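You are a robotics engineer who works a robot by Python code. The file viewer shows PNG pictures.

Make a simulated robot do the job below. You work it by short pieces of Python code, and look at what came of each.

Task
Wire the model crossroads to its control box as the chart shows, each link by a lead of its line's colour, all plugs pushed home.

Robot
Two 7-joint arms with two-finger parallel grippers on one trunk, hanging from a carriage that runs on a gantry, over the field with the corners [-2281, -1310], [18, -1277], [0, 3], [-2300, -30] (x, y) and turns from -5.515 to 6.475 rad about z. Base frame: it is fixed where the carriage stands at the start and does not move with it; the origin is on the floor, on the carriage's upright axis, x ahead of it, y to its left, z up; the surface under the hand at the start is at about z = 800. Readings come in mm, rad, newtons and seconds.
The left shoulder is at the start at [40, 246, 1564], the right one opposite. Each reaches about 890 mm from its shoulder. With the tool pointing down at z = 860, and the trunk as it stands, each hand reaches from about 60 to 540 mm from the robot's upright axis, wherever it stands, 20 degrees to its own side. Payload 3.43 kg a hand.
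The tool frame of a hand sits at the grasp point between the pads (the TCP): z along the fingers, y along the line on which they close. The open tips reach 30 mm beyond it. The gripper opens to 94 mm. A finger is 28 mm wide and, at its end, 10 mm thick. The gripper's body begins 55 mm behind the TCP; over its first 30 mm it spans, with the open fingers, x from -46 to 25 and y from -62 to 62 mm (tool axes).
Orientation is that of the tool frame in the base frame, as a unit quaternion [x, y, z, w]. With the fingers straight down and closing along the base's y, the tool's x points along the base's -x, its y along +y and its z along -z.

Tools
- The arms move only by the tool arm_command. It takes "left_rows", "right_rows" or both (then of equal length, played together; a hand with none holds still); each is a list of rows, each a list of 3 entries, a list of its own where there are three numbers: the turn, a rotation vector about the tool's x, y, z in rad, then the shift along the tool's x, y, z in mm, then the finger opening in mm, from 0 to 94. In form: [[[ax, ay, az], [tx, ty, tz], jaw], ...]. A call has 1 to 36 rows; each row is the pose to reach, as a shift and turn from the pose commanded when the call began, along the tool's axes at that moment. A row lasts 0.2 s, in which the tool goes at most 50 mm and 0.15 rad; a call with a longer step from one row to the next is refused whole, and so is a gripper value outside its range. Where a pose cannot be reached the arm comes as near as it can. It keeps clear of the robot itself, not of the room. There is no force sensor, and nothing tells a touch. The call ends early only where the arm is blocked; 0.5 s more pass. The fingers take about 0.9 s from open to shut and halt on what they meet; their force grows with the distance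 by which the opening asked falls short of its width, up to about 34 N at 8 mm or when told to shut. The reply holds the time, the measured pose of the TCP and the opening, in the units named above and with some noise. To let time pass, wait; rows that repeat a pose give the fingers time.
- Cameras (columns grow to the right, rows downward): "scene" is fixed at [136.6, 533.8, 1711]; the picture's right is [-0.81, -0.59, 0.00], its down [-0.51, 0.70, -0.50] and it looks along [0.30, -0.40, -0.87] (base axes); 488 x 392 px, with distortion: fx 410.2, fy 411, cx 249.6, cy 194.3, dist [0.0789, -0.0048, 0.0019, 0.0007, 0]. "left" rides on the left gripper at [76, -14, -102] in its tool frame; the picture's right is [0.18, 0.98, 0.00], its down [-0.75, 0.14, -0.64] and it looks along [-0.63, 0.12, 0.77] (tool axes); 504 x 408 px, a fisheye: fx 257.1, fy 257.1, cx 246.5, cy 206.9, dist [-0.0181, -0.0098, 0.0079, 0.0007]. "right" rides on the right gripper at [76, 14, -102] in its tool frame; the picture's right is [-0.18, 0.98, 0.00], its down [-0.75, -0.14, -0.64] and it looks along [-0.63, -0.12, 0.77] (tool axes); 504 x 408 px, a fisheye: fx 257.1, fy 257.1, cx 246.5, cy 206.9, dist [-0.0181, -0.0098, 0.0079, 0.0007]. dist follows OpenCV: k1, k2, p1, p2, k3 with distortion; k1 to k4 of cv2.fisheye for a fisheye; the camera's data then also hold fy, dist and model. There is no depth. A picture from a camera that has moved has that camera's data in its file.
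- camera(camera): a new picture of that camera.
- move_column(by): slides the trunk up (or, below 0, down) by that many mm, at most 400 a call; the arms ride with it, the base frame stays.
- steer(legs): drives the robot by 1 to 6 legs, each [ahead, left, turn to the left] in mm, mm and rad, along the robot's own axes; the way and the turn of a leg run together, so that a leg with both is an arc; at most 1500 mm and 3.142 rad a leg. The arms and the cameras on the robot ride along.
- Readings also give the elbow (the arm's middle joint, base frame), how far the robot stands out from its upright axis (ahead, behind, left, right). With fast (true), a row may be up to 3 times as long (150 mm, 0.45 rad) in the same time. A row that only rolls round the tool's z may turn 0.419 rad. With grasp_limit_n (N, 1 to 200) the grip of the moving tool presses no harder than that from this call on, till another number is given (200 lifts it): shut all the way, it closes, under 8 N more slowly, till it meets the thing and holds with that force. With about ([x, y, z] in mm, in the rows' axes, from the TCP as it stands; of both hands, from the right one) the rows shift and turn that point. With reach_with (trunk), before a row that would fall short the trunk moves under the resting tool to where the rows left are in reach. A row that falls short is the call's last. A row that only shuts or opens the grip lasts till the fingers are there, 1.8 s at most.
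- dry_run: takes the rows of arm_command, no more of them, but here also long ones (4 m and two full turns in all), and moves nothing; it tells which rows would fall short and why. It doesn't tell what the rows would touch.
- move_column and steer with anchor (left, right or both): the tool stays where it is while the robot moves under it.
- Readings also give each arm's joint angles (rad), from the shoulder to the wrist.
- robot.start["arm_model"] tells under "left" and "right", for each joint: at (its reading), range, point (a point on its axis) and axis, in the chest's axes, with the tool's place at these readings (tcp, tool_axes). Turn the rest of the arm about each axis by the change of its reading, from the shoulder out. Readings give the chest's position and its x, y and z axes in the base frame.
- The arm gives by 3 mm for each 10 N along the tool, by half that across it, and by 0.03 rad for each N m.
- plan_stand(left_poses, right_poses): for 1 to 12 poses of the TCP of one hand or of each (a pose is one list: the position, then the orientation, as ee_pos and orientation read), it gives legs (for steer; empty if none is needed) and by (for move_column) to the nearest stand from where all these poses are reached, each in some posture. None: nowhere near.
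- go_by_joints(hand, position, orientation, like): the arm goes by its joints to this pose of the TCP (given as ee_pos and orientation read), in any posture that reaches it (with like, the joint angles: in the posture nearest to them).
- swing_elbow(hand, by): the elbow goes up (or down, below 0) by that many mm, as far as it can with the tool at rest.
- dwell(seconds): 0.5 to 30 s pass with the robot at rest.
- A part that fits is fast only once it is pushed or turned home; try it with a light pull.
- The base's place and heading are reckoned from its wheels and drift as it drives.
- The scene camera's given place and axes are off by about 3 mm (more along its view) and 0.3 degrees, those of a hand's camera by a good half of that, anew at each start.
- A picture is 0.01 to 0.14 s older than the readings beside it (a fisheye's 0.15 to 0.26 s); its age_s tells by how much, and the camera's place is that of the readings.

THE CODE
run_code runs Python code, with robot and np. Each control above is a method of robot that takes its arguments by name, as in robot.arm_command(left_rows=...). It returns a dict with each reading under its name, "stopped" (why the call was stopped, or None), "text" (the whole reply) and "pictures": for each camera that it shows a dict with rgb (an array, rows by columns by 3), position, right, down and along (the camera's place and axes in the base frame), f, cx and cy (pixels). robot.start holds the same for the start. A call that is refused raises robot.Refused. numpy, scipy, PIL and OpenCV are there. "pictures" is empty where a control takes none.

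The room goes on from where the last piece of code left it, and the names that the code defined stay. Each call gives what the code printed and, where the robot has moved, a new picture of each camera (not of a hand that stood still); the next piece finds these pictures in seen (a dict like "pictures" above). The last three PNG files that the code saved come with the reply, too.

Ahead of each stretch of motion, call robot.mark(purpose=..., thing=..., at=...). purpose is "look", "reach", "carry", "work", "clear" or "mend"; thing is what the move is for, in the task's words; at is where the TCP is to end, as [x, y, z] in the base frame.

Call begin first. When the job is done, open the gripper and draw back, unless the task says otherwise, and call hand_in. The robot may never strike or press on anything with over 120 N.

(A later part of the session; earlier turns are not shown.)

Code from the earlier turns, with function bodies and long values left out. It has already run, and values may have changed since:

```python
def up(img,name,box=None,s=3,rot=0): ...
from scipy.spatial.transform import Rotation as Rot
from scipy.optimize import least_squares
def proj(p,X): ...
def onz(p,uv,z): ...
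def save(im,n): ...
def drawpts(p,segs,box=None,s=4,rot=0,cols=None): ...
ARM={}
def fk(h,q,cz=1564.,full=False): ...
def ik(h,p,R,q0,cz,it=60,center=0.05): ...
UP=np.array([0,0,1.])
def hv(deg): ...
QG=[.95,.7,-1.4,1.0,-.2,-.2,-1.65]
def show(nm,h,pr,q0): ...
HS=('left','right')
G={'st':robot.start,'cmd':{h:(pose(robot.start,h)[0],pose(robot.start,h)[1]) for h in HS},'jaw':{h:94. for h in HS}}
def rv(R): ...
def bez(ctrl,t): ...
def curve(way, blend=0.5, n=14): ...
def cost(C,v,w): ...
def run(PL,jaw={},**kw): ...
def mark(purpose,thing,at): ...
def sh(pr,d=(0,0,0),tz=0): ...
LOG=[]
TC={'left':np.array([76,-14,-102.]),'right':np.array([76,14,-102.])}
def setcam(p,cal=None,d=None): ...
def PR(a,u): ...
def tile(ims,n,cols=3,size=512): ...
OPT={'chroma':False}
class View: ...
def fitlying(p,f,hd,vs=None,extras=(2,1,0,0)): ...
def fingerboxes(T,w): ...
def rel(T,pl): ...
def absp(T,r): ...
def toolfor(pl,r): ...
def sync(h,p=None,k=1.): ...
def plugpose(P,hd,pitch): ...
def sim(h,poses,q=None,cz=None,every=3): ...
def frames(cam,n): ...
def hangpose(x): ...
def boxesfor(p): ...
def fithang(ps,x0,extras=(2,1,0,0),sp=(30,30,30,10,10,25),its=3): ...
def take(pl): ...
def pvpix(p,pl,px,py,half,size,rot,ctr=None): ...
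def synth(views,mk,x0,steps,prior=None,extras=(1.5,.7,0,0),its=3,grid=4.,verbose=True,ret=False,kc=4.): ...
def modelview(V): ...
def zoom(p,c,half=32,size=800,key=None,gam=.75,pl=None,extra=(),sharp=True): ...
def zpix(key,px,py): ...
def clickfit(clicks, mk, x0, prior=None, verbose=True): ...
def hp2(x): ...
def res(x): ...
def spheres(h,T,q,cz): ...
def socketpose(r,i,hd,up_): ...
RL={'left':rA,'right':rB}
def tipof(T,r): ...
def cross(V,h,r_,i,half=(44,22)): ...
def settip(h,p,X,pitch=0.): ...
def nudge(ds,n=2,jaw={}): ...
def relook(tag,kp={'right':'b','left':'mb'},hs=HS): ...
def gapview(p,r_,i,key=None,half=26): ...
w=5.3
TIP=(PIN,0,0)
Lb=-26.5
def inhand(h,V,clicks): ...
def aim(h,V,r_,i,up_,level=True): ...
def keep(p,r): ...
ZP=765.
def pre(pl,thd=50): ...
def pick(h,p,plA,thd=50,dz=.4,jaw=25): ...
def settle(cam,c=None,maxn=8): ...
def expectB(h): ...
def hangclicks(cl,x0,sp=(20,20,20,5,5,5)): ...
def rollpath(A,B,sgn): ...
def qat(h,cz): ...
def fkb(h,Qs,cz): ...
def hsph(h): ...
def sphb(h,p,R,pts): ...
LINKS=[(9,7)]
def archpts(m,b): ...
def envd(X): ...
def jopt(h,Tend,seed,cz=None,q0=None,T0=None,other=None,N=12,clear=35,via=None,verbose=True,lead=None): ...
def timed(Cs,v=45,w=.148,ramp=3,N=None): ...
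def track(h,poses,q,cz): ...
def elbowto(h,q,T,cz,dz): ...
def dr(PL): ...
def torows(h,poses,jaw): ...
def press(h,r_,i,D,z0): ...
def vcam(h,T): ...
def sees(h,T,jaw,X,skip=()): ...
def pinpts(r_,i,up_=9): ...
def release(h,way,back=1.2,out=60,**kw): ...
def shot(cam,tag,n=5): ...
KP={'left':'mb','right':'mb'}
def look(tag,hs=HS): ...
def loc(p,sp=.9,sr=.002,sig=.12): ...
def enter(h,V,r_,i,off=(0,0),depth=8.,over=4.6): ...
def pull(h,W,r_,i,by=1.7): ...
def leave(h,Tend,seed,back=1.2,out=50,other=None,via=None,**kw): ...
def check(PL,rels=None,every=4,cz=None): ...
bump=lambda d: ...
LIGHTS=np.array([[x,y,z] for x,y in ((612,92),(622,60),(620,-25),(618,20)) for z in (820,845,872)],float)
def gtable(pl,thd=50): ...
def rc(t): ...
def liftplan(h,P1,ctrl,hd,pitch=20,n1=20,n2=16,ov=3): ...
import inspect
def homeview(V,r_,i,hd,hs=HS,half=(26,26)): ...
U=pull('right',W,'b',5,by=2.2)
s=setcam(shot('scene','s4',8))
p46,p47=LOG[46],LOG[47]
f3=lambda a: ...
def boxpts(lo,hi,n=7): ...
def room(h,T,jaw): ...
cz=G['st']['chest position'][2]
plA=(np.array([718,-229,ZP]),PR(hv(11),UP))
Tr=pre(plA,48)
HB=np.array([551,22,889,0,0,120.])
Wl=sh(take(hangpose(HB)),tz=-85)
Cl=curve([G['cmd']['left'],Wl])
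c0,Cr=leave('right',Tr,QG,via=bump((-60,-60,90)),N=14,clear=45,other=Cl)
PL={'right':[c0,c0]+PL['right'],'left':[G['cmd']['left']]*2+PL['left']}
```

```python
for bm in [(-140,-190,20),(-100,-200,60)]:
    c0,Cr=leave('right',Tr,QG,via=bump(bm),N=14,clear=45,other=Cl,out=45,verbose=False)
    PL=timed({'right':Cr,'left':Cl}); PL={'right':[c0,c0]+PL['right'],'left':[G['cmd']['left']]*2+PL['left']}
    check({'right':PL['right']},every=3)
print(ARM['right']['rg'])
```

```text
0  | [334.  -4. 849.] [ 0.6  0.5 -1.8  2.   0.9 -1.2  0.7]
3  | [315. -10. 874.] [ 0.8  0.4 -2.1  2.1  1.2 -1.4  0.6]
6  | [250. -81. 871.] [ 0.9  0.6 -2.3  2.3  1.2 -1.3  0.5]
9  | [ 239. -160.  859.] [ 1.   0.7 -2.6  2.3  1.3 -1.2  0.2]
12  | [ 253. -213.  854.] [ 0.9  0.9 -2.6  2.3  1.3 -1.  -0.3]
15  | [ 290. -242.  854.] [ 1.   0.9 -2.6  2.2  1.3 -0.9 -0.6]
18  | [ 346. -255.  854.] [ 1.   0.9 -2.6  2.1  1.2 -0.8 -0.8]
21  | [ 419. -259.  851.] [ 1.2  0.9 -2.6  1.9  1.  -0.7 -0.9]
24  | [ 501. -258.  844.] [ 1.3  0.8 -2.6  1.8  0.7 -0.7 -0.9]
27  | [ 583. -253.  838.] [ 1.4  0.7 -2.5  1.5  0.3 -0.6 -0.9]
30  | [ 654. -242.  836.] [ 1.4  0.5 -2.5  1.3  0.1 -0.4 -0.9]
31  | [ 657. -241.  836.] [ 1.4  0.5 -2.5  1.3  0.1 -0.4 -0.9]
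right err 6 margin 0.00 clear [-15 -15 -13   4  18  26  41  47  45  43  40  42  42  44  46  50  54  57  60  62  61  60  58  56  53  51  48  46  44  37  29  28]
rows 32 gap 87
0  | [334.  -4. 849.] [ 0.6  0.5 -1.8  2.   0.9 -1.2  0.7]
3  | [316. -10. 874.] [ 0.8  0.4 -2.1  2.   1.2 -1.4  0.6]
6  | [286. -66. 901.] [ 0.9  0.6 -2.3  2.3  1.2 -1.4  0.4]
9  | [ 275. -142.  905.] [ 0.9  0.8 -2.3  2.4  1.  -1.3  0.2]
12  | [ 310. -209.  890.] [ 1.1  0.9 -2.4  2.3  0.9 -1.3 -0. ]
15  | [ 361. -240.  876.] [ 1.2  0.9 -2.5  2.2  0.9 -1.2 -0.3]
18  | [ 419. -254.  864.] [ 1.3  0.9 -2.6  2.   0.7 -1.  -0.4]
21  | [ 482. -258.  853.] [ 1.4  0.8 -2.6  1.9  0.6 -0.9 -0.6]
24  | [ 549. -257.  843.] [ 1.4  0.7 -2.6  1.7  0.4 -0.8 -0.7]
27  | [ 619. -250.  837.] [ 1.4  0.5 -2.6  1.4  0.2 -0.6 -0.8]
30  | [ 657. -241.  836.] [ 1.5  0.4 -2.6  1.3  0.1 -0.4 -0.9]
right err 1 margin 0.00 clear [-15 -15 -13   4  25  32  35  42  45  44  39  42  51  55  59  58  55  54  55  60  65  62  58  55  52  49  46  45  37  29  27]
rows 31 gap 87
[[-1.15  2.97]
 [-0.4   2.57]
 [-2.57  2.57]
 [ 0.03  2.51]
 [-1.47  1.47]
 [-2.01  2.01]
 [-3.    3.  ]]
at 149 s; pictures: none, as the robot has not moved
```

```python
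def leave2(h,Tend,seed,back=1.2,out=32,upz=14,other=None,via=None,k=6,**kw):
    c=G['cmd'][h]; c0=sh(c,(0,0,-back)); c1=sh(c0,(0,0,upz),-out)
    C=jopt(h,Tend,seed,T0=c1,other=other,via=via,**kw)
    return c0,curve([c0,sh(c0,(0,0,2),-out*.6),c1,C[k]],.5)[:-1]+C[k:]
c0,Cr=leave2('right',Tr,QG,out=38,upz=12,via=bump((-30,-70,100)),N=14,clear=42,other=Cl)
PL=timed({'right':Cr,'left':Cl}); PL={'right':[c0,c0]+PL['right'],'left':[G['cmd']['left']]*2+PL['left']}
check({'right':PL['right']},every=2)
o=track('right',PL['right'],G['st']['right_joint angles'],cz); q=o[-1][0]; print([round(x[2],2) for x in o])
g=gtable(plA,48); rA_=rel(g,plA)
chain=[toolfor(plugpose(P_,h_,pt_),rA_) for P_,h_,pt_ in [((718,-229,765),10,0),((690,-240,900),8,6),((660,-250,1050),5,15),((645,-240,1200),5,20),((640,-150,1240),15,20),((630,-40,1240),25,20),((625,64,1240),30,20)]]
for T_,x in zip(chain,track('right',curve(chain,.01,4),q,cz)[::9]): pass
C_=timed({'r':curve(chain)})['r']; o=track('right',C_,q,cz)
for k in range(0,len(o),3): print(C_[k][0].round(),o[k][0].round(2),round(o[k][1],1),round(o[k][2],2),o[k][3].round())
```

```text
[311. -11. 890.] [ 0.91  0.32 -2.26  2.08  1.4  -1.45  0.6 ] clear 8 other 104
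   [309. -32. 944.] [ 1.13  0.38 -2.31  2.29  1.17 -1.6   0.29] clear 23 other 122
   [376. -49. 960.] [ 1.05  0.54 -2.17  2.24  1.14 -1.36 -0.21] clear 11 other 89
   [ 454.  -87. 1048.] [ 1.02  0.83 -1.89  2.3   0.87 -1.05 -0.56] clear 46 other 127
   [ 515. -166. 1023.] [ 0.97  1.   -1.7   2.17  0.46 -0.94 -0.87] clear 39 other 192
   [ 578. -205.  949.] [ 0.9   0.91 -1.58  1.86  0.22 -0.85 -1.03] clear 42 other 191
   [ 624. -235.  891.] [ 0.87  0.82 -1.5   1.58  0.03 -0.67 -1.33] clear 50 other 223
   [ 657. -241.  836.] [ 0.87  0.69 -1.46  1.27 -0.14 -0.44 -1.71] clear 28 other 259
0  | [334.  -4. 849.] [ 0.6  0.5 -1.8  2.   0.9 -1.2  0.7]
2  | [331.  -5. 854.] [ 0.6  0.5 -1.9  2.   0.9 -1.3  0.7]
4  | [309. -15. 899.] [ 1.   0.3 -2.3  2.1  1.3 -1.5  0.6]
6  | [302. -26. 926.] [ 1.1  0.4 -2.3  2.2  1.2 -1.6  0.5]
8  | [317. -33. 946.] [ 1.1  0.4 -2.3  2.3  1.1 -1.6  0.3]
10  | [368. -45. 950.] [ 1.1  0.5 -2.2  2.2  1.  -1.5  0.1]
12  | [394. -54. 981.] [ 1.2  0.6 -2.2  2.3  1.  -1.3 -0.1]
14  | [ 435.  -70. 1031.] [ 1.4  0.6 -2.3  2.3  1.1 -1.2 -0.1]
16  | [ 453.  -85. 1049.] [ 1.5  0.7 -2.4  2.3  1.  -1.1 -0.3]
18  | [ 469. -109. 1050.] [ 1.6  0.7 -2.5  2.3  0.9 -1.1 -0.4]
20  | [ 495. -143. 1040.] [ 1.6  0.8 -2.5  2.2  0.7 -1.1 -0.4]
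22  | [ 526. -176. 1011.] [ 1.7  0.8 -2.5  2.1  0.5 -1.  -0.4]
24  | [ 563. -197.  966.] [ 1.6  0.7 -2.5  1.9  0.3 -1.  -0.4]
26  | [ 596. -216.  927.] [ 1.6  0.6 -2.5  1.8  0.2 -0.9 -0.4]
28  | [ 621. -233.  895.] [ 1.6  0.6 -2.6  1.6  0.1 -0.7 -0.5]
30  | [ 642. -244.  863.] [ 1.5  0.5 -2.6  1.4  0.1 -0.6 -0.7]
32  | [ 656. -242.  839.] [ 1.5  0.5 -2.6  1.3  0.1 -0.4 -0.9]
33  | [ 657. -241.  836.] [ 1.5  0.4 -2.6  1.3  0.1 -0.4 -0.9]
right err 4 margin 0.00 clear [-15 -15 -13   2  12  18  26  29  20   7  14  13   1   5  29  51  49  46  42  38  35  38  46  49  45  45  46  52  51  44  40  33  28  27]
rows 34 gap 77
[np.float64(0.55), np.float64(0.55), np.float64(0.53), np.float64(0.3), np.float64(0.19), np.float64(0.23), np.float64(0.26), np.float64(0.23), np.float64(0.23), np.float64(0.26), np.float64(0.29), np.float64(0.27), np.float64(0.25), np.float64(0.23), np.float64(0.22), np.float64(0.2), np.float64(0.17), np.float64(0.13), np.float64(0.11), np.float64(0.08), np.float64(0.06), np.float64(0.04), np.float64(0.04), np.float64(0.05), np.float64(0.07), np.float64(0.07), np.float64(0.05), np.float64(0.02), np.float64(0.0), np.float64(0.0), np.float64(0.0), np.float64(0.0), np.float64(0.0), np.float64(0.0)]
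[ 681. -236.  796.] [ 1.31  0.35 -2.53  1.    0.09 -0.34 -0.84] 0.0 0.03 [ 347. -345. 1216.]
[ 657. -244.  901.] [ 1.59  0.53 -2.56  1.47  0.09 -0.56 -0.91] 0.0 0.0 [ 341. -404. 1306.]
[ 629. -251. 1022.] [ 1.86  0.73 -2.57  1.84  0.06 -0.73 -0.99] 0.3 0.0 [ 301. -459. 1377.]
[ 610. -248. 1147.] [ 2.14  0.87 -2.51  2.07 -0.17 -0.79 -0.92] 0.0 0.06 [ 249. -494. 1430.]
[ 600. -183. 1240.] [ 2.3   0.82 -2.37  2.14 -0.4  -0.69 -0.76] 0.0 0.2 [ 240. -478. 1475.]
[ 592.  -69. 1252.] [ 2.25  0.6  -2.25  2.09 -0.38 -0.63 -0.71] 0.0 0.32 [ 282. -417. 1494.]
[ 588.   37. 1252.] [ 2.18  0.35 -2.14  1.95 -0.42 -0.62 -0.63] 0.0 0.42 [ 318. -339. 1498.]
at 149 s; pictures: none, as the robot has not moved
```

```python
import time
def fka(h,Qs,cz):
    A=ARM[h]; M=len(Qs); R=np.tile(np.eye(3),(M,1,1)); t=np.tile([0,0,float(cz)],(M,1)); pts=[]; axs=[]
    for i in range(7):
        pts.append(R@A['pt'][i]+t); axs.append(R@A['ax'][i]); x,y,z=A['ax'][i]; K=np.array([[0,-z,y],[z,0,-x],[-y,x,0]]); a=(Qs[:,i]-A['at'][i])[:,None,None]
        Ri=np.eye(3)+np.sin(a)*K+(1-np.cos(a))*(K@K); t=t+np.einsum('mij,mj->mi',R,A['pt'][i]-Ri@A['pt'][i]); R=R@Ri
    return R@A['tcp']+t,R@A['R'],np.stack(pts,1),np.stack(axs,1)
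def simb(h,P,Rm,q0,cz):
    M,K=P.shape[:2]; q=np.tile(q0,(M,1)); Qs=[]; PT=[]
    for k in range(K):
        for it in range(2):
            p,R,pts,axs=fka(h,q,cz); E=Rm[:,k]@R.transpose(0,2,1); e=np.c_[(P[:,k]-p)/300,(E[:,2,1]-E[:,1,2])/2,(E[:,0,2]-E[:,2,0])/2,(E[:,1,0]-E[:,0,1])/2]
            J=np.concatenate([np.cross(axs,p[:,None]-pts)/300,axs],2).transpose(0,2,1)
            q=q+(J.transpose(0,2,1)@np.linalg.solve(J@J.transpose(0,2,1)+2e-4*np.eye(6),e[...,None]))[...,0]
        Qs.append(q); PT.append(pts)
    return np.stack(Qs,1),np.stack(PT,1)
from scipy.spatial import cKDTree
def obst(skip=()):
    Ob=[LIGHTS]
    for l in LINKS:
        if l in skip: continue
        A=archpts(*l); Ob+=[np.linspace(A[k],A[k+2],3) for k in range(len(A)-2)]
    return np.concatenate(Ob)
def popt(h,Tend,seed,T0=None,q0=None,cz=None,other=None,clear=40,starts=[(0,0,0)],wq=4.,extra=None,K=44,verbose=True,gap=55,mrg=.2):
    cz=cz or G['st']['chest position'][2]; T0=T0 or G['cmd'][h]
    q0=qat(h,cz) if q0 is None else np.array(q0); q0=track(h,curve([fk(h,q0,cz),T0])[::4]+[T0],q0,cz)[-1][0]; q1=ik(h,*Tend,seed,cz,it=30,center=.02)[0]
    lo,hi=ARM[h]['rg'].T; s=np.linspace(0,1,K); tree=cKDTree(obst()); o=[x for x in HS if x!=h][0]
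    if other is None: other=[G['cmd'][o]]*2
    Lo=cost(other,45,.148); oth=[bez([other[i-1],other[i]],min(1,(x-Lo[i-1])/(Lo[i]-Lo[i-1]))) for x in s*Lo[-1] for i in [min(max(np.searchsorted(Lo,x),1),len(Lo)-1)]]
    Qo=np.array([x[0] for x in track(o,oth,qat(o,cz),cz)]); Xo,ro=sphb(o,*fkb(o,Qo,cz))
    pb,Rb,_=fkb(h,q0+(q1-q0)*s[:,None],cz); pb=pb+(T0[0]-pb[0])*(1-s[:,None])+(Tend[0]-pb[-1])*s[:,None]
    Rb=Rot.from_rotvec(rv(T0[1]@Rb[0].T)*(1-s[:,None])+rv(Tend[1]@Rb[-1].T)*s[:,None]).as_matrix()@Rb
    Bs=np.stack([np.sin(np.pi*k*s)/k for k in (1,2,3,4)],1); nb=4
    def path(X):
        M=len(X); P=pb+np.einsum('kb,mbi->mki',Bs,X[:,:3*nb].reshape(M,nb,3))*100
        return P,Rot.from_rotvec(np.einsum('kb,mbi->mki',Bs,X[:,3*nb:].reshape(M,nb,3)).reshape(-1,3)*.3).as_matrix().reshape(M,K,3,3)@Rb
    def ev(X):
        M=len(X); P,Rm=path(X); Qs,PT=simb(h,P,Rm,q0,cz); S,r=sphb(h,P.reshape(-1,3),Rm.reshape(-1,3,3),PT.reshape(-1,7,3)); S=S.reshape(M,K,-1,3)
        d=np.minimum(tree.query(S)[0]-5,envd(S))-r
        dr_=Rot.from_matrix((Rm[:,1:]@Rm[:,:-1].transpose(0,1,3,2)).reshape(-1,3,3)).as_rotvec().reshape(M,K-1,3); v=np.concatenate([np.diff(P,axis=1)/45,dr_/.148],2)
        d3=(np.linalg.norm(S[:,:,:,None]-Xo[None,:,None],axis=-1)-ro).min(3)-r
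        return P,Rm,Qs,d,d3,v
    _,_,Q_,d,d3,_=ev(np.zeros((1,6*nb)))
    need=np.minimum(clear,np.minimum(d[0,0][None]+s[:,None]*220,d[0,-1][None]+(1-s)[:,None]*220)); need3=np.minimum(gap,np.minimum(d3[0,0][None]+s[:,None]*140,d3[0,-1][None]+(1-s)[:,None]*140))
    mneed=np.minimum(mrg,np.minimum(np.minimum(q0-lo,hi-q0)+s[:,None]*.6,np.minimum(q1-lo,hi-q1)+(1-s)[:,None]*.6))
    def R_(X):
        M=len(X); P,Rm,Qs,d,d3,v=ev(X); m=np.minimum(Qs-lo,hi-Qs)
        r=[v*1.0,np.diff(v,axis=1)*7,np.diff(Qs,axis=1)*3,np.maximum(mneed-m,0)*9,np.maximum(need-d,0)/5,np.maximum(need3-d3,0)/7,(Qs[:,-1]-q1)*wq]
        if extra: r.append(extra(P,Rm,s,oth))
        return np.concatenate([x.reshape(M,-1) for x in r],1)
    def jac(x): r=R_(np.vstack([x,x+np.eye(len(x))*2e-3])); return ((r[1:]-r[0])/2e-3).T
    best=None
    for st_ in starts:
        x=np.zeros(6*nb); x[:3]=np.array(st_)/100
        f=least_squares(lambda x:R_(x[None])[0],x,jac,max_nfev=35,ftol=2e-3); P,Rm,Qs,d,d3,v=ev(f.x[None])
        if verbose: print('start',st_,'cost %.1f rows %.0f short %.0f other %.0f margin %.2f'%(f.cost,np.linalg.norm(v,axis=2).sum(),np.maximum(need-d,0).max(),d3.min(),np.minimum(Qs-lo,hi-Qs).min()),'mid',P[0,K//2].round(),'q',Qs[0,-1].round(2))
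        if best is None or f.cost<best[0]: best=(f.cost,[(P[0,k],Rm[0,k]) for k in range(K)])
    return best[1]
def leave3(h,Tend,seed,back=1.2,out=42,upz=6,k=5,**kw):
    c=G['cmd'][h]; c0=sh(c,(0,0,-back)); c1=sh(c0,(0,0,upz),-out)
    C=popt(h,Tend,seed,T0=c1,**kw)
    return c0,curve([c0,c1,C[k]],.4)[:-1]+C[k:]
t0=time.time()
c0,Cr=leave3('right',Tr,QG,other=Cl,starts=[(-60,-60,110),(-140,-190,30)],clear=45); print(time.time()-t0)
PL=timed({'right':Cr,'left':Cl}); PL={'right':[c0,c0]+PL['right'],'left':[G['cmd']['left']]*2+PL['left']}
check({'right':PL['right']},every=2)
```

```text
start (-60, -60, 110) cost 32.0 rows 28 short 4 other 107 margin -0.01 mid [ 518. -126. 1066.] q [ 0.88  0.69 -1.47  1.27 -0.14 -0.44 -1.7 ]
start (-140, -190, 30) cost 10.9 rows 26 short 1 other 107 margin 0.09 mid [ 350. -238.  915.] q [ 0.89  0.69 -1.5   1.27 -0.13 -0.44 -1.68]
10.345152378082275
0  | [334.  -4. 849.] [ 0.6  0.5 -1.8  2.   0.9 -1.2  0.7]
2  | [331.  -5. 854.] [ 0.6  0.5 -1.9  2.   0.9 -1.3  0.7]
4  | [301. -24. 892.] [ 0.9  0.4 -2.2  2.1  1.2 -1.5  0.6]
6  | [283. -56. 904.] [ 0.7  0.5 -2.   2.3  1.1 -1.6  0.3]
8  | [273. -97. 907.] [ 0.7  0.6 -1.9  2.3  1.1 -1.7  0. ]
10  | [ 276. -141.  904.] [ 0.7  0.7 -1.9  2.3  1.  -1.7 -0.2]
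12  | [ 293. -184.  903.] [ 0.7  0.8 -1.9  2.3  1.  -1.8 -0.4]
14  | [ 323. -219.  908.] [ 0.8  0.9 -1.9  2.3  0.9 -1.7 -0.6]
16  | [ 361. -243.  918.] [ 0.8  0.9 -1.9  2.3  0.8 -1.6 -0.8]
18  | [ 403. -259.  925.] [ 0.8  1.  -1.8  2.2  0.8 -1.5 -1. ]
20  | [ 448. -267.  924.] [ 0.8  1.  -1.7  2.1  0.7 -1.4 -1.1]
22  | [ 494. -268.  914.] [ 0.8  1.  -1.6  2.   0.5 -1.2 -1.2]
24  | [ 539. -265.  897.] [ 0.8  0.9 -1.6  1.8  0.3 -1.  -1.3]
26  | [ 583. -258.  876.] [ 0.9  0.9 -1.6  1.7  0.1 -0.9 -1.4]
28  | [ 624. -249.  854.] [ 0.9  0.8 -1.6  1.5 -0.  -0.6 -1.5]
30  | [ 655. -241.  838.] [ 1.   0.7 -1.6  1.3 -0.1 -0.4 -1.6]
31  | [ 657. -241.  836.] [ 1.   0.7 -1.6  1.3 -0.1 -0.4 -1.6]
right err 0 margin 0.18 clear [-15 -15 -13   3  24  33  41  46  49  50  47  45  48  48  47  47  47  47  48  50  53  56  53  48  47  47  48  54  51  38  29  28]
rows 32 gap 87
at 149 s; pictures: none, as the robot has not moved
```

```python
def archview(p,box=None,s_=3):
    segs=[]
    for l in LINKS:
        A=archpts(*l); segs.append(list(A[0::2])+list(A[1::2][::-1]))
    return drawpts(p,segs,box,s_)
save(archview(s,(230,60,400,220),6),'a.png'); save(archview(U['left'],(60,60,380,260),4)[::-1,::-1].copy(),'b.png')
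```

```text
at 149 s; pictures: a.png, b.png
```

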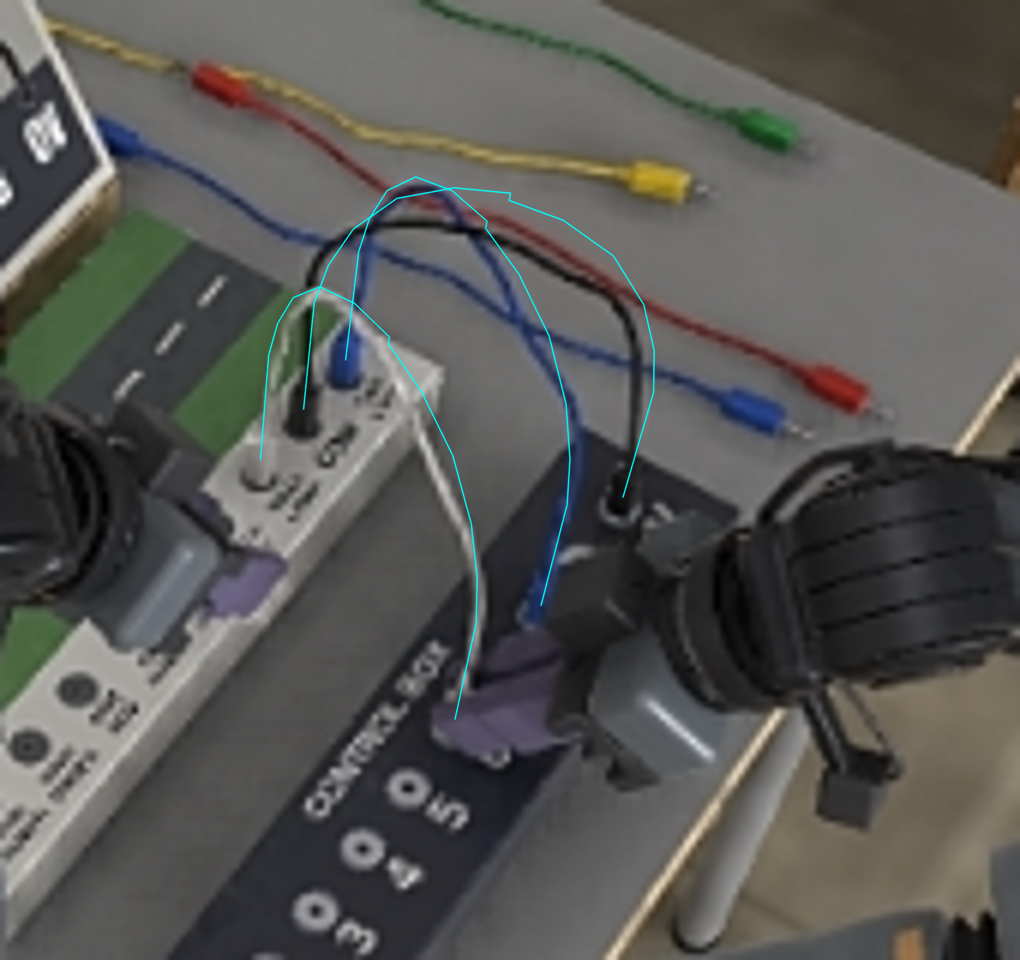

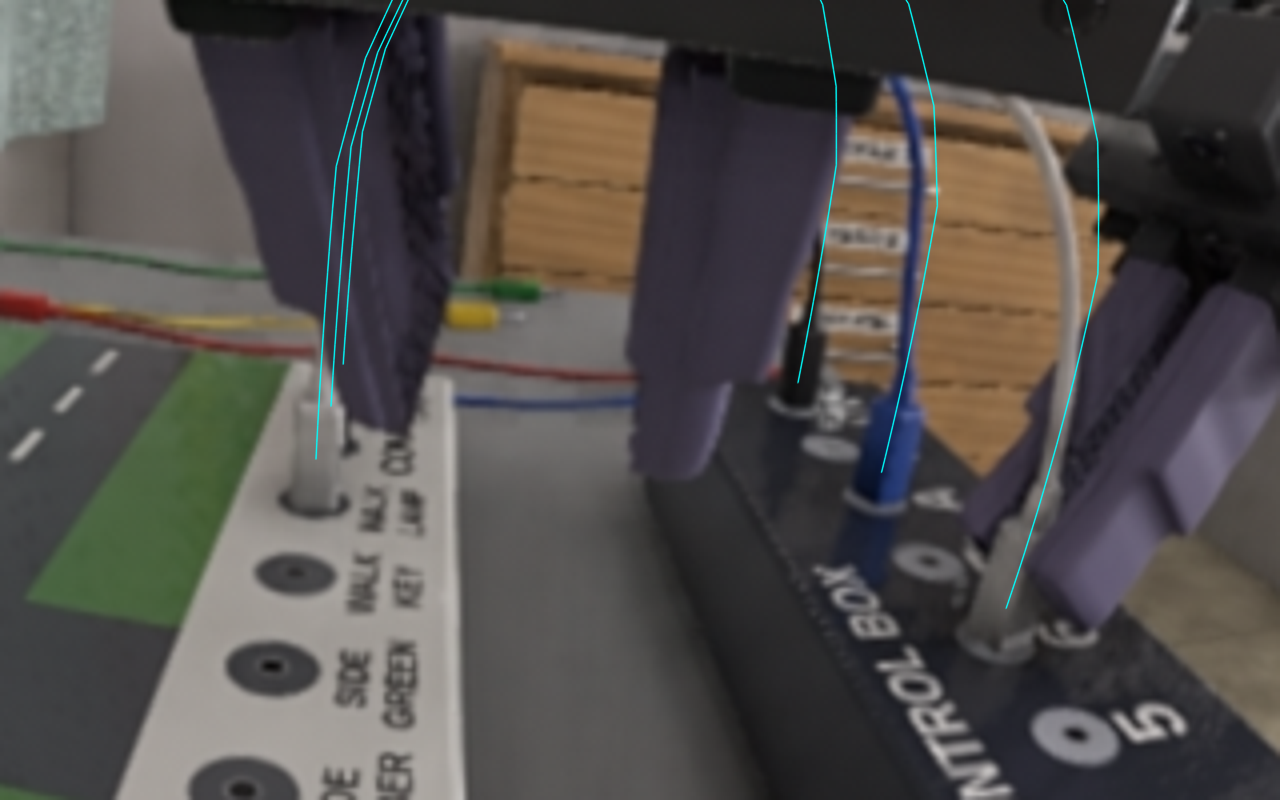

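```python
print(dr(PL))
mark('reach','blue lead (right side)',Tr[0])
run(PL,{'right':[24],'left':[30,30,33,36,39,42,44]})
p=setcam(shot('right','blue2 pre'))
x,plA=fitlying(p,(718,-229),9,extras=(2.5,1.5,.7,0,0))
tile([zoom(p,proj(p,plA[0]-plA[1][:,0]*8)[0],45,800,key='l',pl=plA)],'a.png',1,800)
```

```text
every row is in reach
t=156.0 stopped=None cz=1326
 left p=[514.6  85.1 989.4] dp=[-0.65  1.18 -0.73] dr=[-0.05  0.1  -0.48] w=44.2 q=[ 0.95  0.78 -1.17  1.84 -0.91 -0.28  1.24] el=[ 262.  463. 1186.]
 right p=[ 657.6 -239.4  834.6] dp=[ 0.33  1.41 -1.88] dr=[0.21 0.25 0.04] w=24.0 q=[ 1.02  0.68 -1.71  1.26 -0.09 -0.42 -1.54] el=[ 278. -436. 1175.]
 fit [ 718.39 -226.04    5.12] sd [0.09 0.06 0.2 ] res ['4.6'] last 0.1
at 156 s; pictures: scene, right, left, a.png
```

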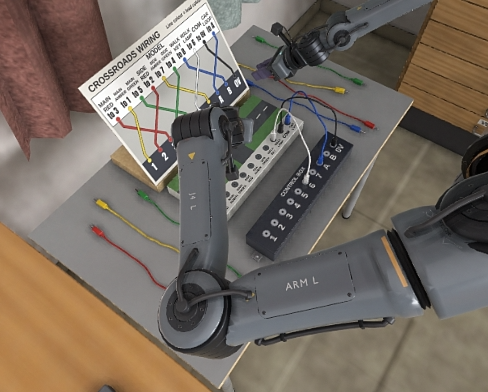

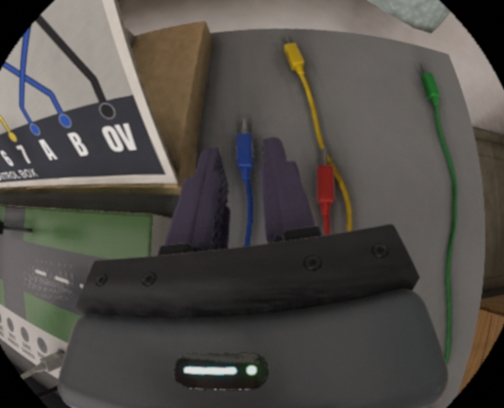

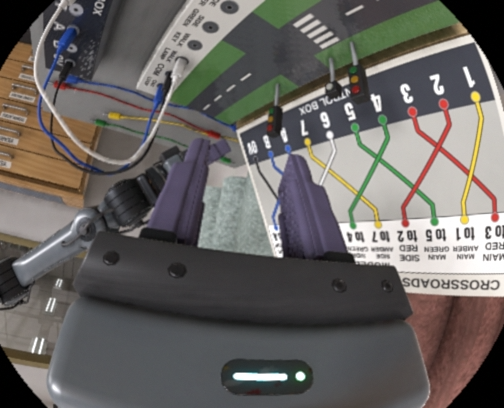

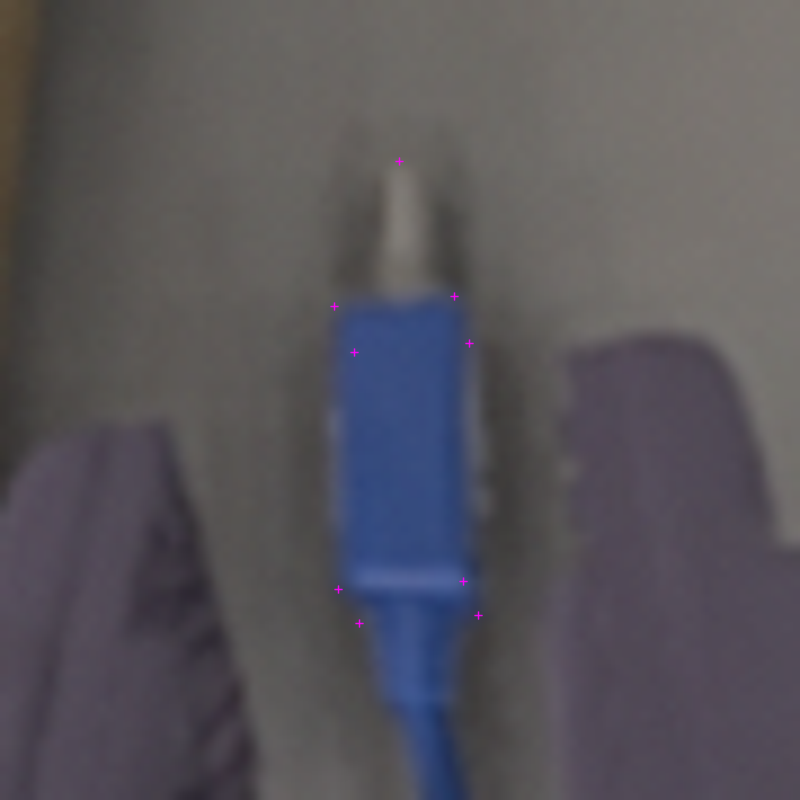

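```python
ctr=plA[0]-plA[1][:,0]*14
for hd_,thd in ((5,46),(10,46),(12,46),(13,44)):
    plG=(ctr+14*hv(hd_),PR(hv(hd_),UP)); print(hd_,thd,end=' '); room('right',gtable(plG,thd),23)
FAR={}
for nm,col,f_,hd_ in [('red','red',(696,-294),0),('yellow','yellow',(820,-265),12),('green','green',(806,-411),0)]:
    OPT['col']=col; FAR['R'+nm]=fitlying(p,f_,hd_,extras=(4,2.5,1.5,.7,0,0))[1]
OPT['col']='blue'
tile([zoom(p,proj(p,v[0]-v[1][:,0]*8)[0],35,600,pl=v) for v in FAR.values()],'a.png',3,530)
```

```text
5 46 fingers: chart 7 foot 14 model 27 table 2.8 | body: chart 37 foot 43 model -2 table 37.6 | rear: chart 63 foot 73 model 19 table 58.5 | cam: chart 52 foot 99 model 103 table 129.8
10 46 fingers: chart 9 foot 15 model 31 table 2.8 | body: chart 39 foot 46 model 4 table 37.6 | rear: chart 66 foot 76 model 24 table 58.5 | cam: chart 52 foot 101 model 105 table 129.8
12 46 fingers: chart 10 foot 16 model 33 table 2.8 | body: chart 41 foot 47 model 7 table 37.6 | rear: chart 67 foot 77 model 27 table 58.5 | cam: chart 53 foot 102 model 105 table 129.8
13 44 fingers: chart 10 foot 16 model 34 table 2.8 | body: chart 40 foot 48 model 10 table 40.6 | rear: chart 65 foot 78 model 31 table 62.2 | cam: chart 49 foot 102 model 107 table 130.9
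 fit [ 693.84 -291.42    1.13] sd [0.08 0.08 0.23] res ['5.6'] last 0.1
 fit [ 818.6  -263.67   15.62] sd [0.09 0.07 0.23] res ['6.1'] last 0.2
 fit [ 803.54 -407.63    3.77] sd [0.19 0.13 0.44] res ['5.0'] last 0.3
at 156 s; pictures: a.png
```

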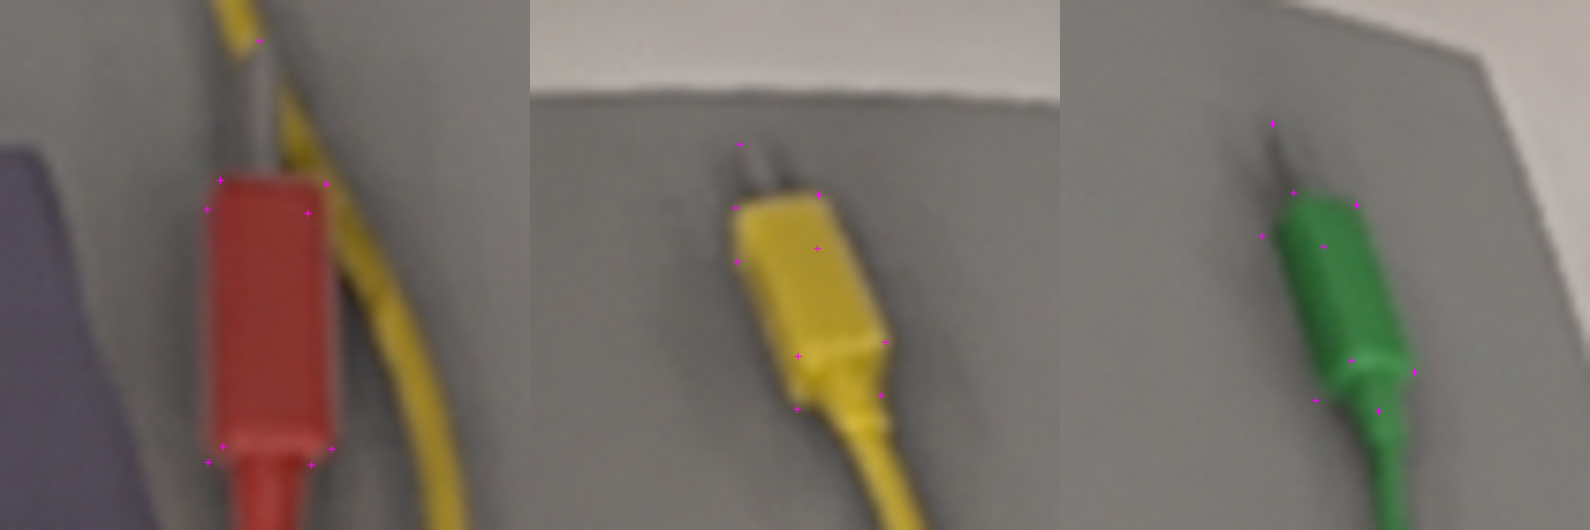

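```python
plG=(ctr+14*hv(12),PR(hv(12),UP))
mark('reach','blue lead\'s far plug',gtable(plG,47)[0])
q=pick('right',p,plG,thd=47,dz=.5,jaw=23)
pl=absp(q['T'],RL['right'])
tile([zoom(q,proj(q,pl[0]-pl[1][:,0]*5)[0],50,800,key='g',pl=pl)],'a.png',1,800)
```

```text
t=158.2 stopped=None cz=1326
 left p=[514.8  84.8 989.5] dp=[-0.45  0.88 -0.63] dr=[ 0.04  0.04 -0.45] w=44.2 q=[ 0.95  0.78 -1.17  1.84 -0.91 -0.28  1.24] el=[ 262.  463. 1186.]
 right p=[ 682.8 -232.7  793.3] dp=[-0.46 -0.91  1.5 ] dr=[-0.06 -0.21 -0.01] w=10.6 q=[ 0.98  0.52 -1.72  0.96 -0.07 -0.28 -1.55] el=[ 295. -389. 1149.]
[ 684.21 -232.73  793.37] [ 4.01  0.   44.31]
at 158 s; pictures: scene, right, a.png
```

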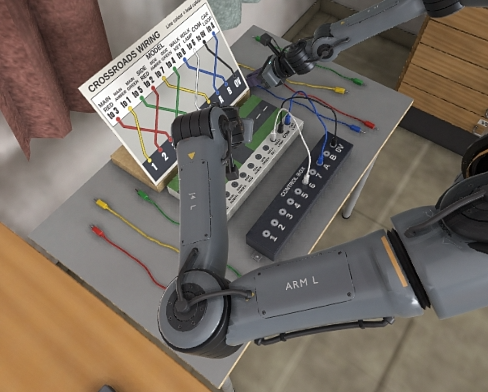

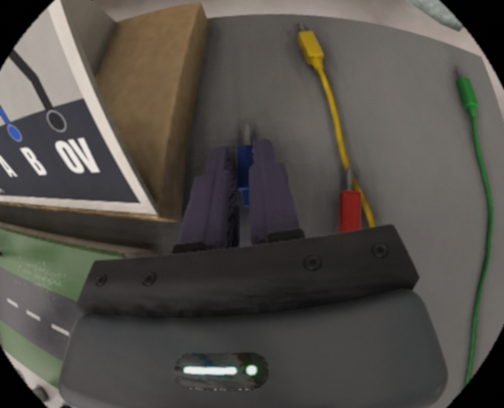

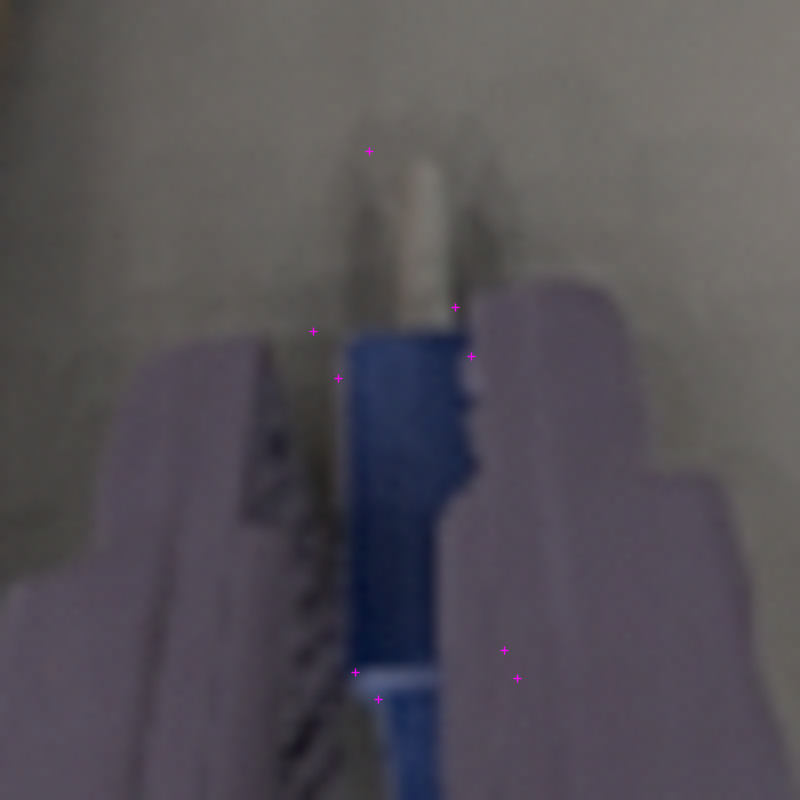

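```python
PL=liftplan('right',(535,-268,1150),[(665,-275,1240),(660,-110,1240),(625,64,1240)],30,n1=17,n2=21,ov=3)
def hangcheck(h,PL):
    tree=cKDTree(obst()); out=[]
    for T in PL[h]:
        f,R=absp(T,RL[h]); hd=np.degrees(np.arctan2(R[1,0],R[0,0])); b=f-85*hv(hd)-UP*368
        if b[2]>762:
            L=b+UP*np.linspace(0,300,16)[:,None]; out.append((b.round().astype(int).tolist(),int(tree.query(L)[0].min()),int(envd(b[None])[0])))
    print(out[::2])
hangcheck('right',PL); check(PL,every=4); print(dr(PL))
for k in (0,2,4,5,6,8): room('right',PL['right'][k],11)
```

```text
max step 50.16000495199939
[([451, -275, 766], 142, 5), ([452, -275, 784], 142, 23), ([466, -276, 801], 139, 41), ([495, -274, 831], 132, 70), ([530, -256, 858], 117, 97), ([557, -210, 871], 87, 79), ([567, -143, 872], 64, 73), ([564, -72, 872], 62, 73), ([558, -17, 872], 62, 73), ([553, 12, 872], 65, 73), ([551, 21, 872], 66, 73)]
0  | [ 683. -232.  793.] [ 1.   0.5 -1.7  1.  -0.1 -0.3 -1.6]
4  | [ 664. -236.  849.] [ 1.   0.7 -1.7  1.3 -0.1 -0.4 -1.5]
8  | [ 566. -256.  998.] [ 1.1  1.1 -1.7  2.   0.1 -0.8 -1.6]
12  | [ 497. -270. 1130.] [ 1.2  1.4 -1.6  2.4  0.  -0.9 -1.6]
16  | [ 500. -272. 1172.] [ 1.3  1.4 -1.5  2.4 -0.4 -0.9 -1.3]
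20  | [ 555. -261. 1227.] [ 1.5  1.3 -1.4  2.3 -0.7 -0.7 -1.1]
24  | [ 604. -165. 1253.] [ 1.5  1.  -1.4  2.1 -0.7 -0.7 -1.1]
28  | [ 599.  -22. 1253.] [ 1.6  0.7 -1.4  2.  -0.8 -0.7 -1.1]
32  | [ 589.   40. 1253.] [ 1.6  0.5 -1.4  1.9 -0.8 -0.8 -1.1]
34  | [ 588.   43. 1253.] [ 1.6  0.5 -1.4  1.9 -0.8 -0.8 -1.1]
right err 0 margin 0.06 clear [ -1   4  14  18  23  33  61  75  89 108 129 152 171 186 195 201 208 217 230 245 258 263 256 251 249 248 249 251 254 257 259 261 262 262 262]
rows 35 gap 117
every row is in reach
fingers: chart 15 foot 22 model 39 table 4.4 | body: chart 42 foot 48 model 7 table 37.7 | rear: chart 69 foot 78 model 27 table 58.2 | cam: chart 55 foot 103 model 106 table 130.7
fingers: chart 15 foot 24 model 40 table 19.5 | body: chart 51 foot 60 model 15 table 52.6 | rear: chart 78 foot 90 model 38 table 73.0 | cam: chart 64 foot 117 model 119 table 145.8
fingers: chart 21 foot 39 model 54 table 61.4 | body: chart 87 foot 100 model 53 table 91.5 | rear: chart 115 foot 130 model 75 table 111.2 | cam: chart 101 foot 159 model 157 table 186.4
fingers: chart 42 foot 66 model 70 table 92.8 | body: chart 120 foot 132 model 81 table 120.0 | rear: chart 148 foot 162 model 102 table 138.9 | cam: chart 135 foot 193 model 187 table 216.5
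fingers: chart 79 foot 105 model 102 table 130.0 | body: chart 160 foot 171 model 115 table 153.2 | rear: chart 188 foot 201 model 134 table 171.1 | cam: chart 179 foot 235 model 221 table 251.5
fingers: chart 168 foot 201 model 183 table 213.0 | body: chart 250 foot 261 model 189 table 227.0 | rear: chart 280 foot 290 model 205 table 242.3 | cam: chart 277 foot 332 model 299 table 328.9
at 158 s; pictures: scene
```

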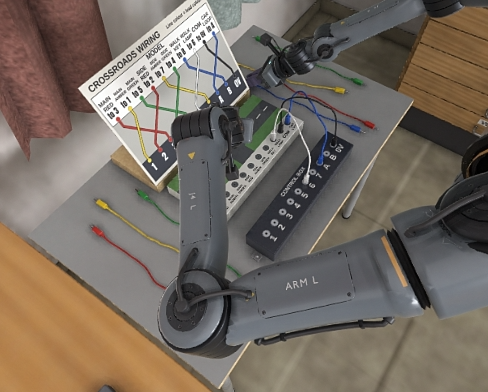

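```python
PL=liftplan('right',(548,-266,1148),[(665,-275,1240),(660,-110,1240),(625,64,1240)],30,n1=18,n2=21,ov=3)
mark('carry','blue lead',PL['right'][-1][0])
r=run(PL)
B0,hd0=expectB('right'); print(B0,hd0)
def watch(cam,B0,n=5,half=60):
    p=setcam(shot(cam,'watch',1)); c=proj(p,B0)[0]; ims=[]
    for k in range(n):
        q2=dict(p); q2['rgb']=robot.camera(camera=cam)['pictures'][cam]['rgb']; ims.append(zoom(q2,c,half,400,key='t',extra=[B0]))
    return ims
tile(watch('left',B0,4),'a.png',4,400)
```

```text
max step 45.84515289703292
t=165.9 stopped=None cz=1326
 left p=[514.9  84.6 989.7] dp=[-0.35  0.68 -0.43] dr=[-0.09  0.04 -0.09] w=44.2 q=[ 0.96  0.78 -1.18  1.84 -0.9  -0.28  1.25] el=[ 257.  462. 1187.]
 right p=[ 587.8   42.7 1253.4] dp=[-0.41 -0.15  0.02] dr=[-0.29 -0.06  0.42] w=10.5 q=[ 1.56  0.49 -1.41  1.92 -0.78 -0.78 -1.07] el=[ 353. -378. 1328.]
[551.39  21.5  889.  ] 30.000000000000018
at 168 s; pictures: scene, right, a.png
```

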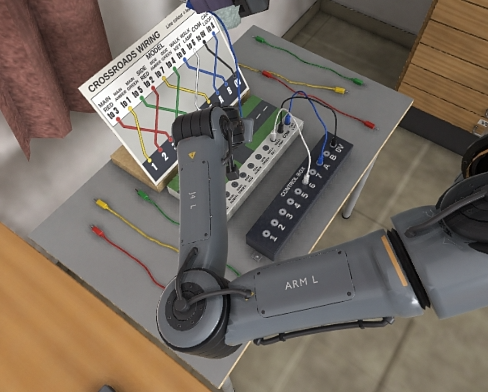

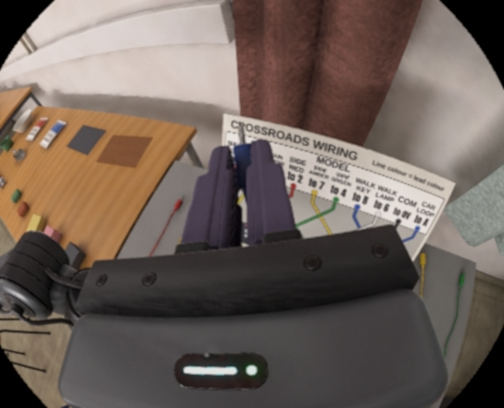

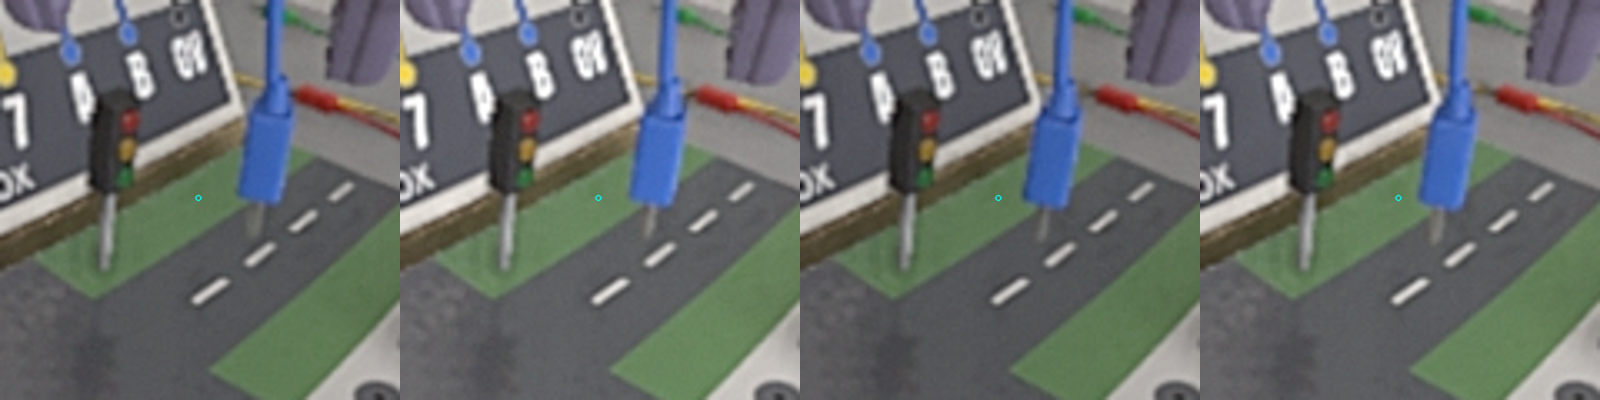

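```python
r=robot.dwell(seconds=2.); G['st']=r
ims=watch('left',B0,4)
V=relook('hang',KP,('left',)); p=V['left']; s=setcam(shot('scene','s5',6))
tile(ims,'b.png',4,400)
tile([zoom(p,proj(p,B0+[-8,-5,6])[0],45,800,key='h',extra=[B0]),zoom(s,proj(s,B0)[0],30,800,key='s',extra=[B0])],'a.png',2,800)
```

```text
loc left [514.2   84.28 990.27] d [-0.53 -0.33  0.27] [-0.03  0.03 -0.02] rms 0.03 m5 m6
at 170 s; pictures: scene, b.png, a.png
```

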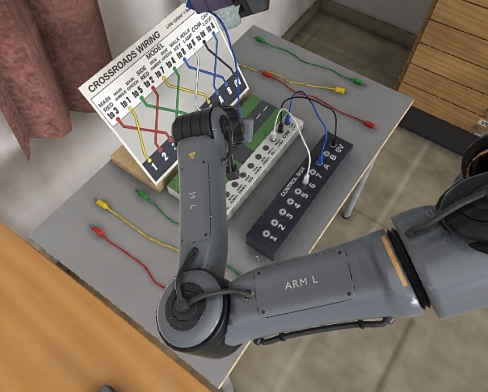

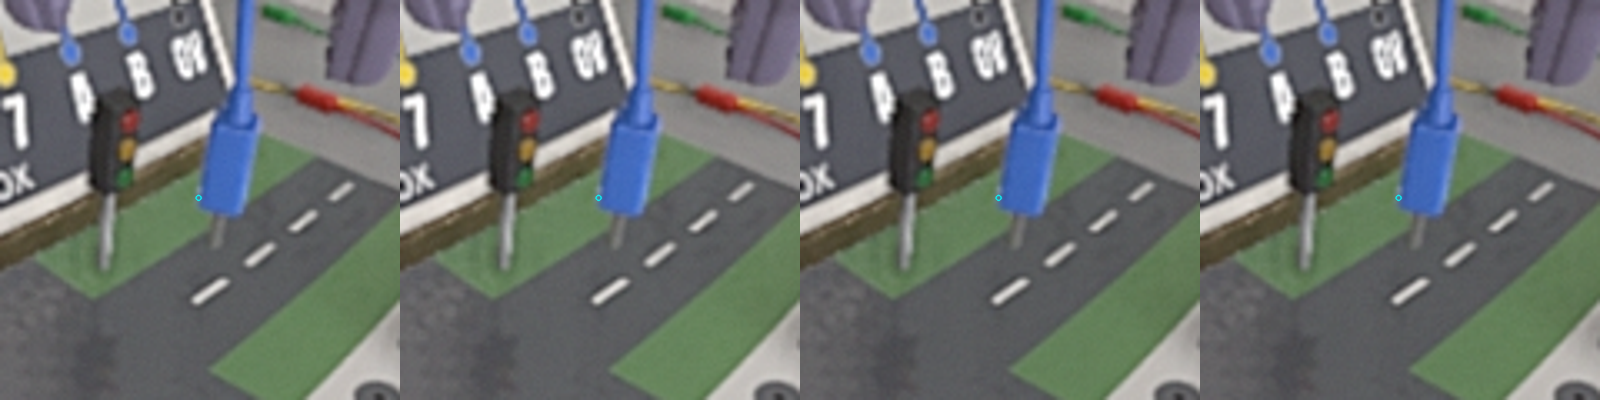

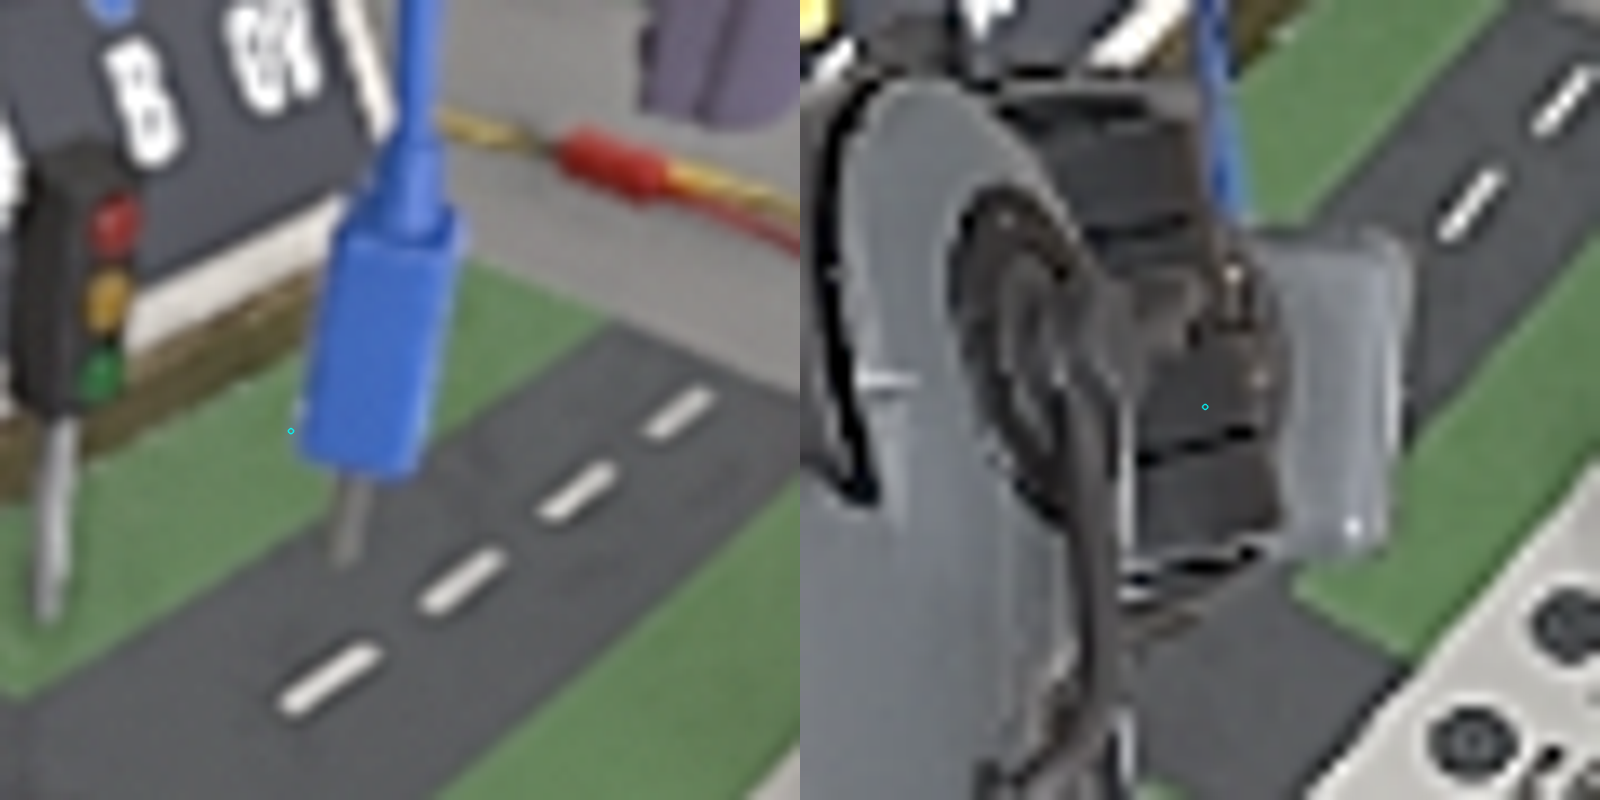

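```python
x0=np.r_[B0,0,0,120]
xB=hangclicks([('h',341,570,TIP),('h',300,464,(0,-w,w)),('h',412,481,(0,w,w)),('h',338,238,(Lb,-w,w)),('h',452,254,(Lb,w,w)),('h',465,212,(Lb,w,-w))],x0)
xF=fithang([p],xB,extras=(1,.5,0,0),sp=(20,20,20,3,3,10))
tile([zoom(p,proj(p,B0+[-8,-5,6])[0],45,800,key='h',pl=hangpose(xF))],'a.png',1,800)
```

```text
clicks [544.94  17.66 888.98  -0.99  -1.39 118.76] sd [2.21 3.61 2.86 1.64 1.06 2.01] 
  res [-0.  -0.2 -0.4  0.3  0.3 -0.1 -0.2  0.   0.1 -0.5  0.2  0.7]
 fit [548.52  11.47 884.74   1.54  -1.09 117.72] sd [0.21 0.32 0.29 0.97 0.61 1.08] res ['10.7'] last 0.8
at 170 s; pictures: a.png
```

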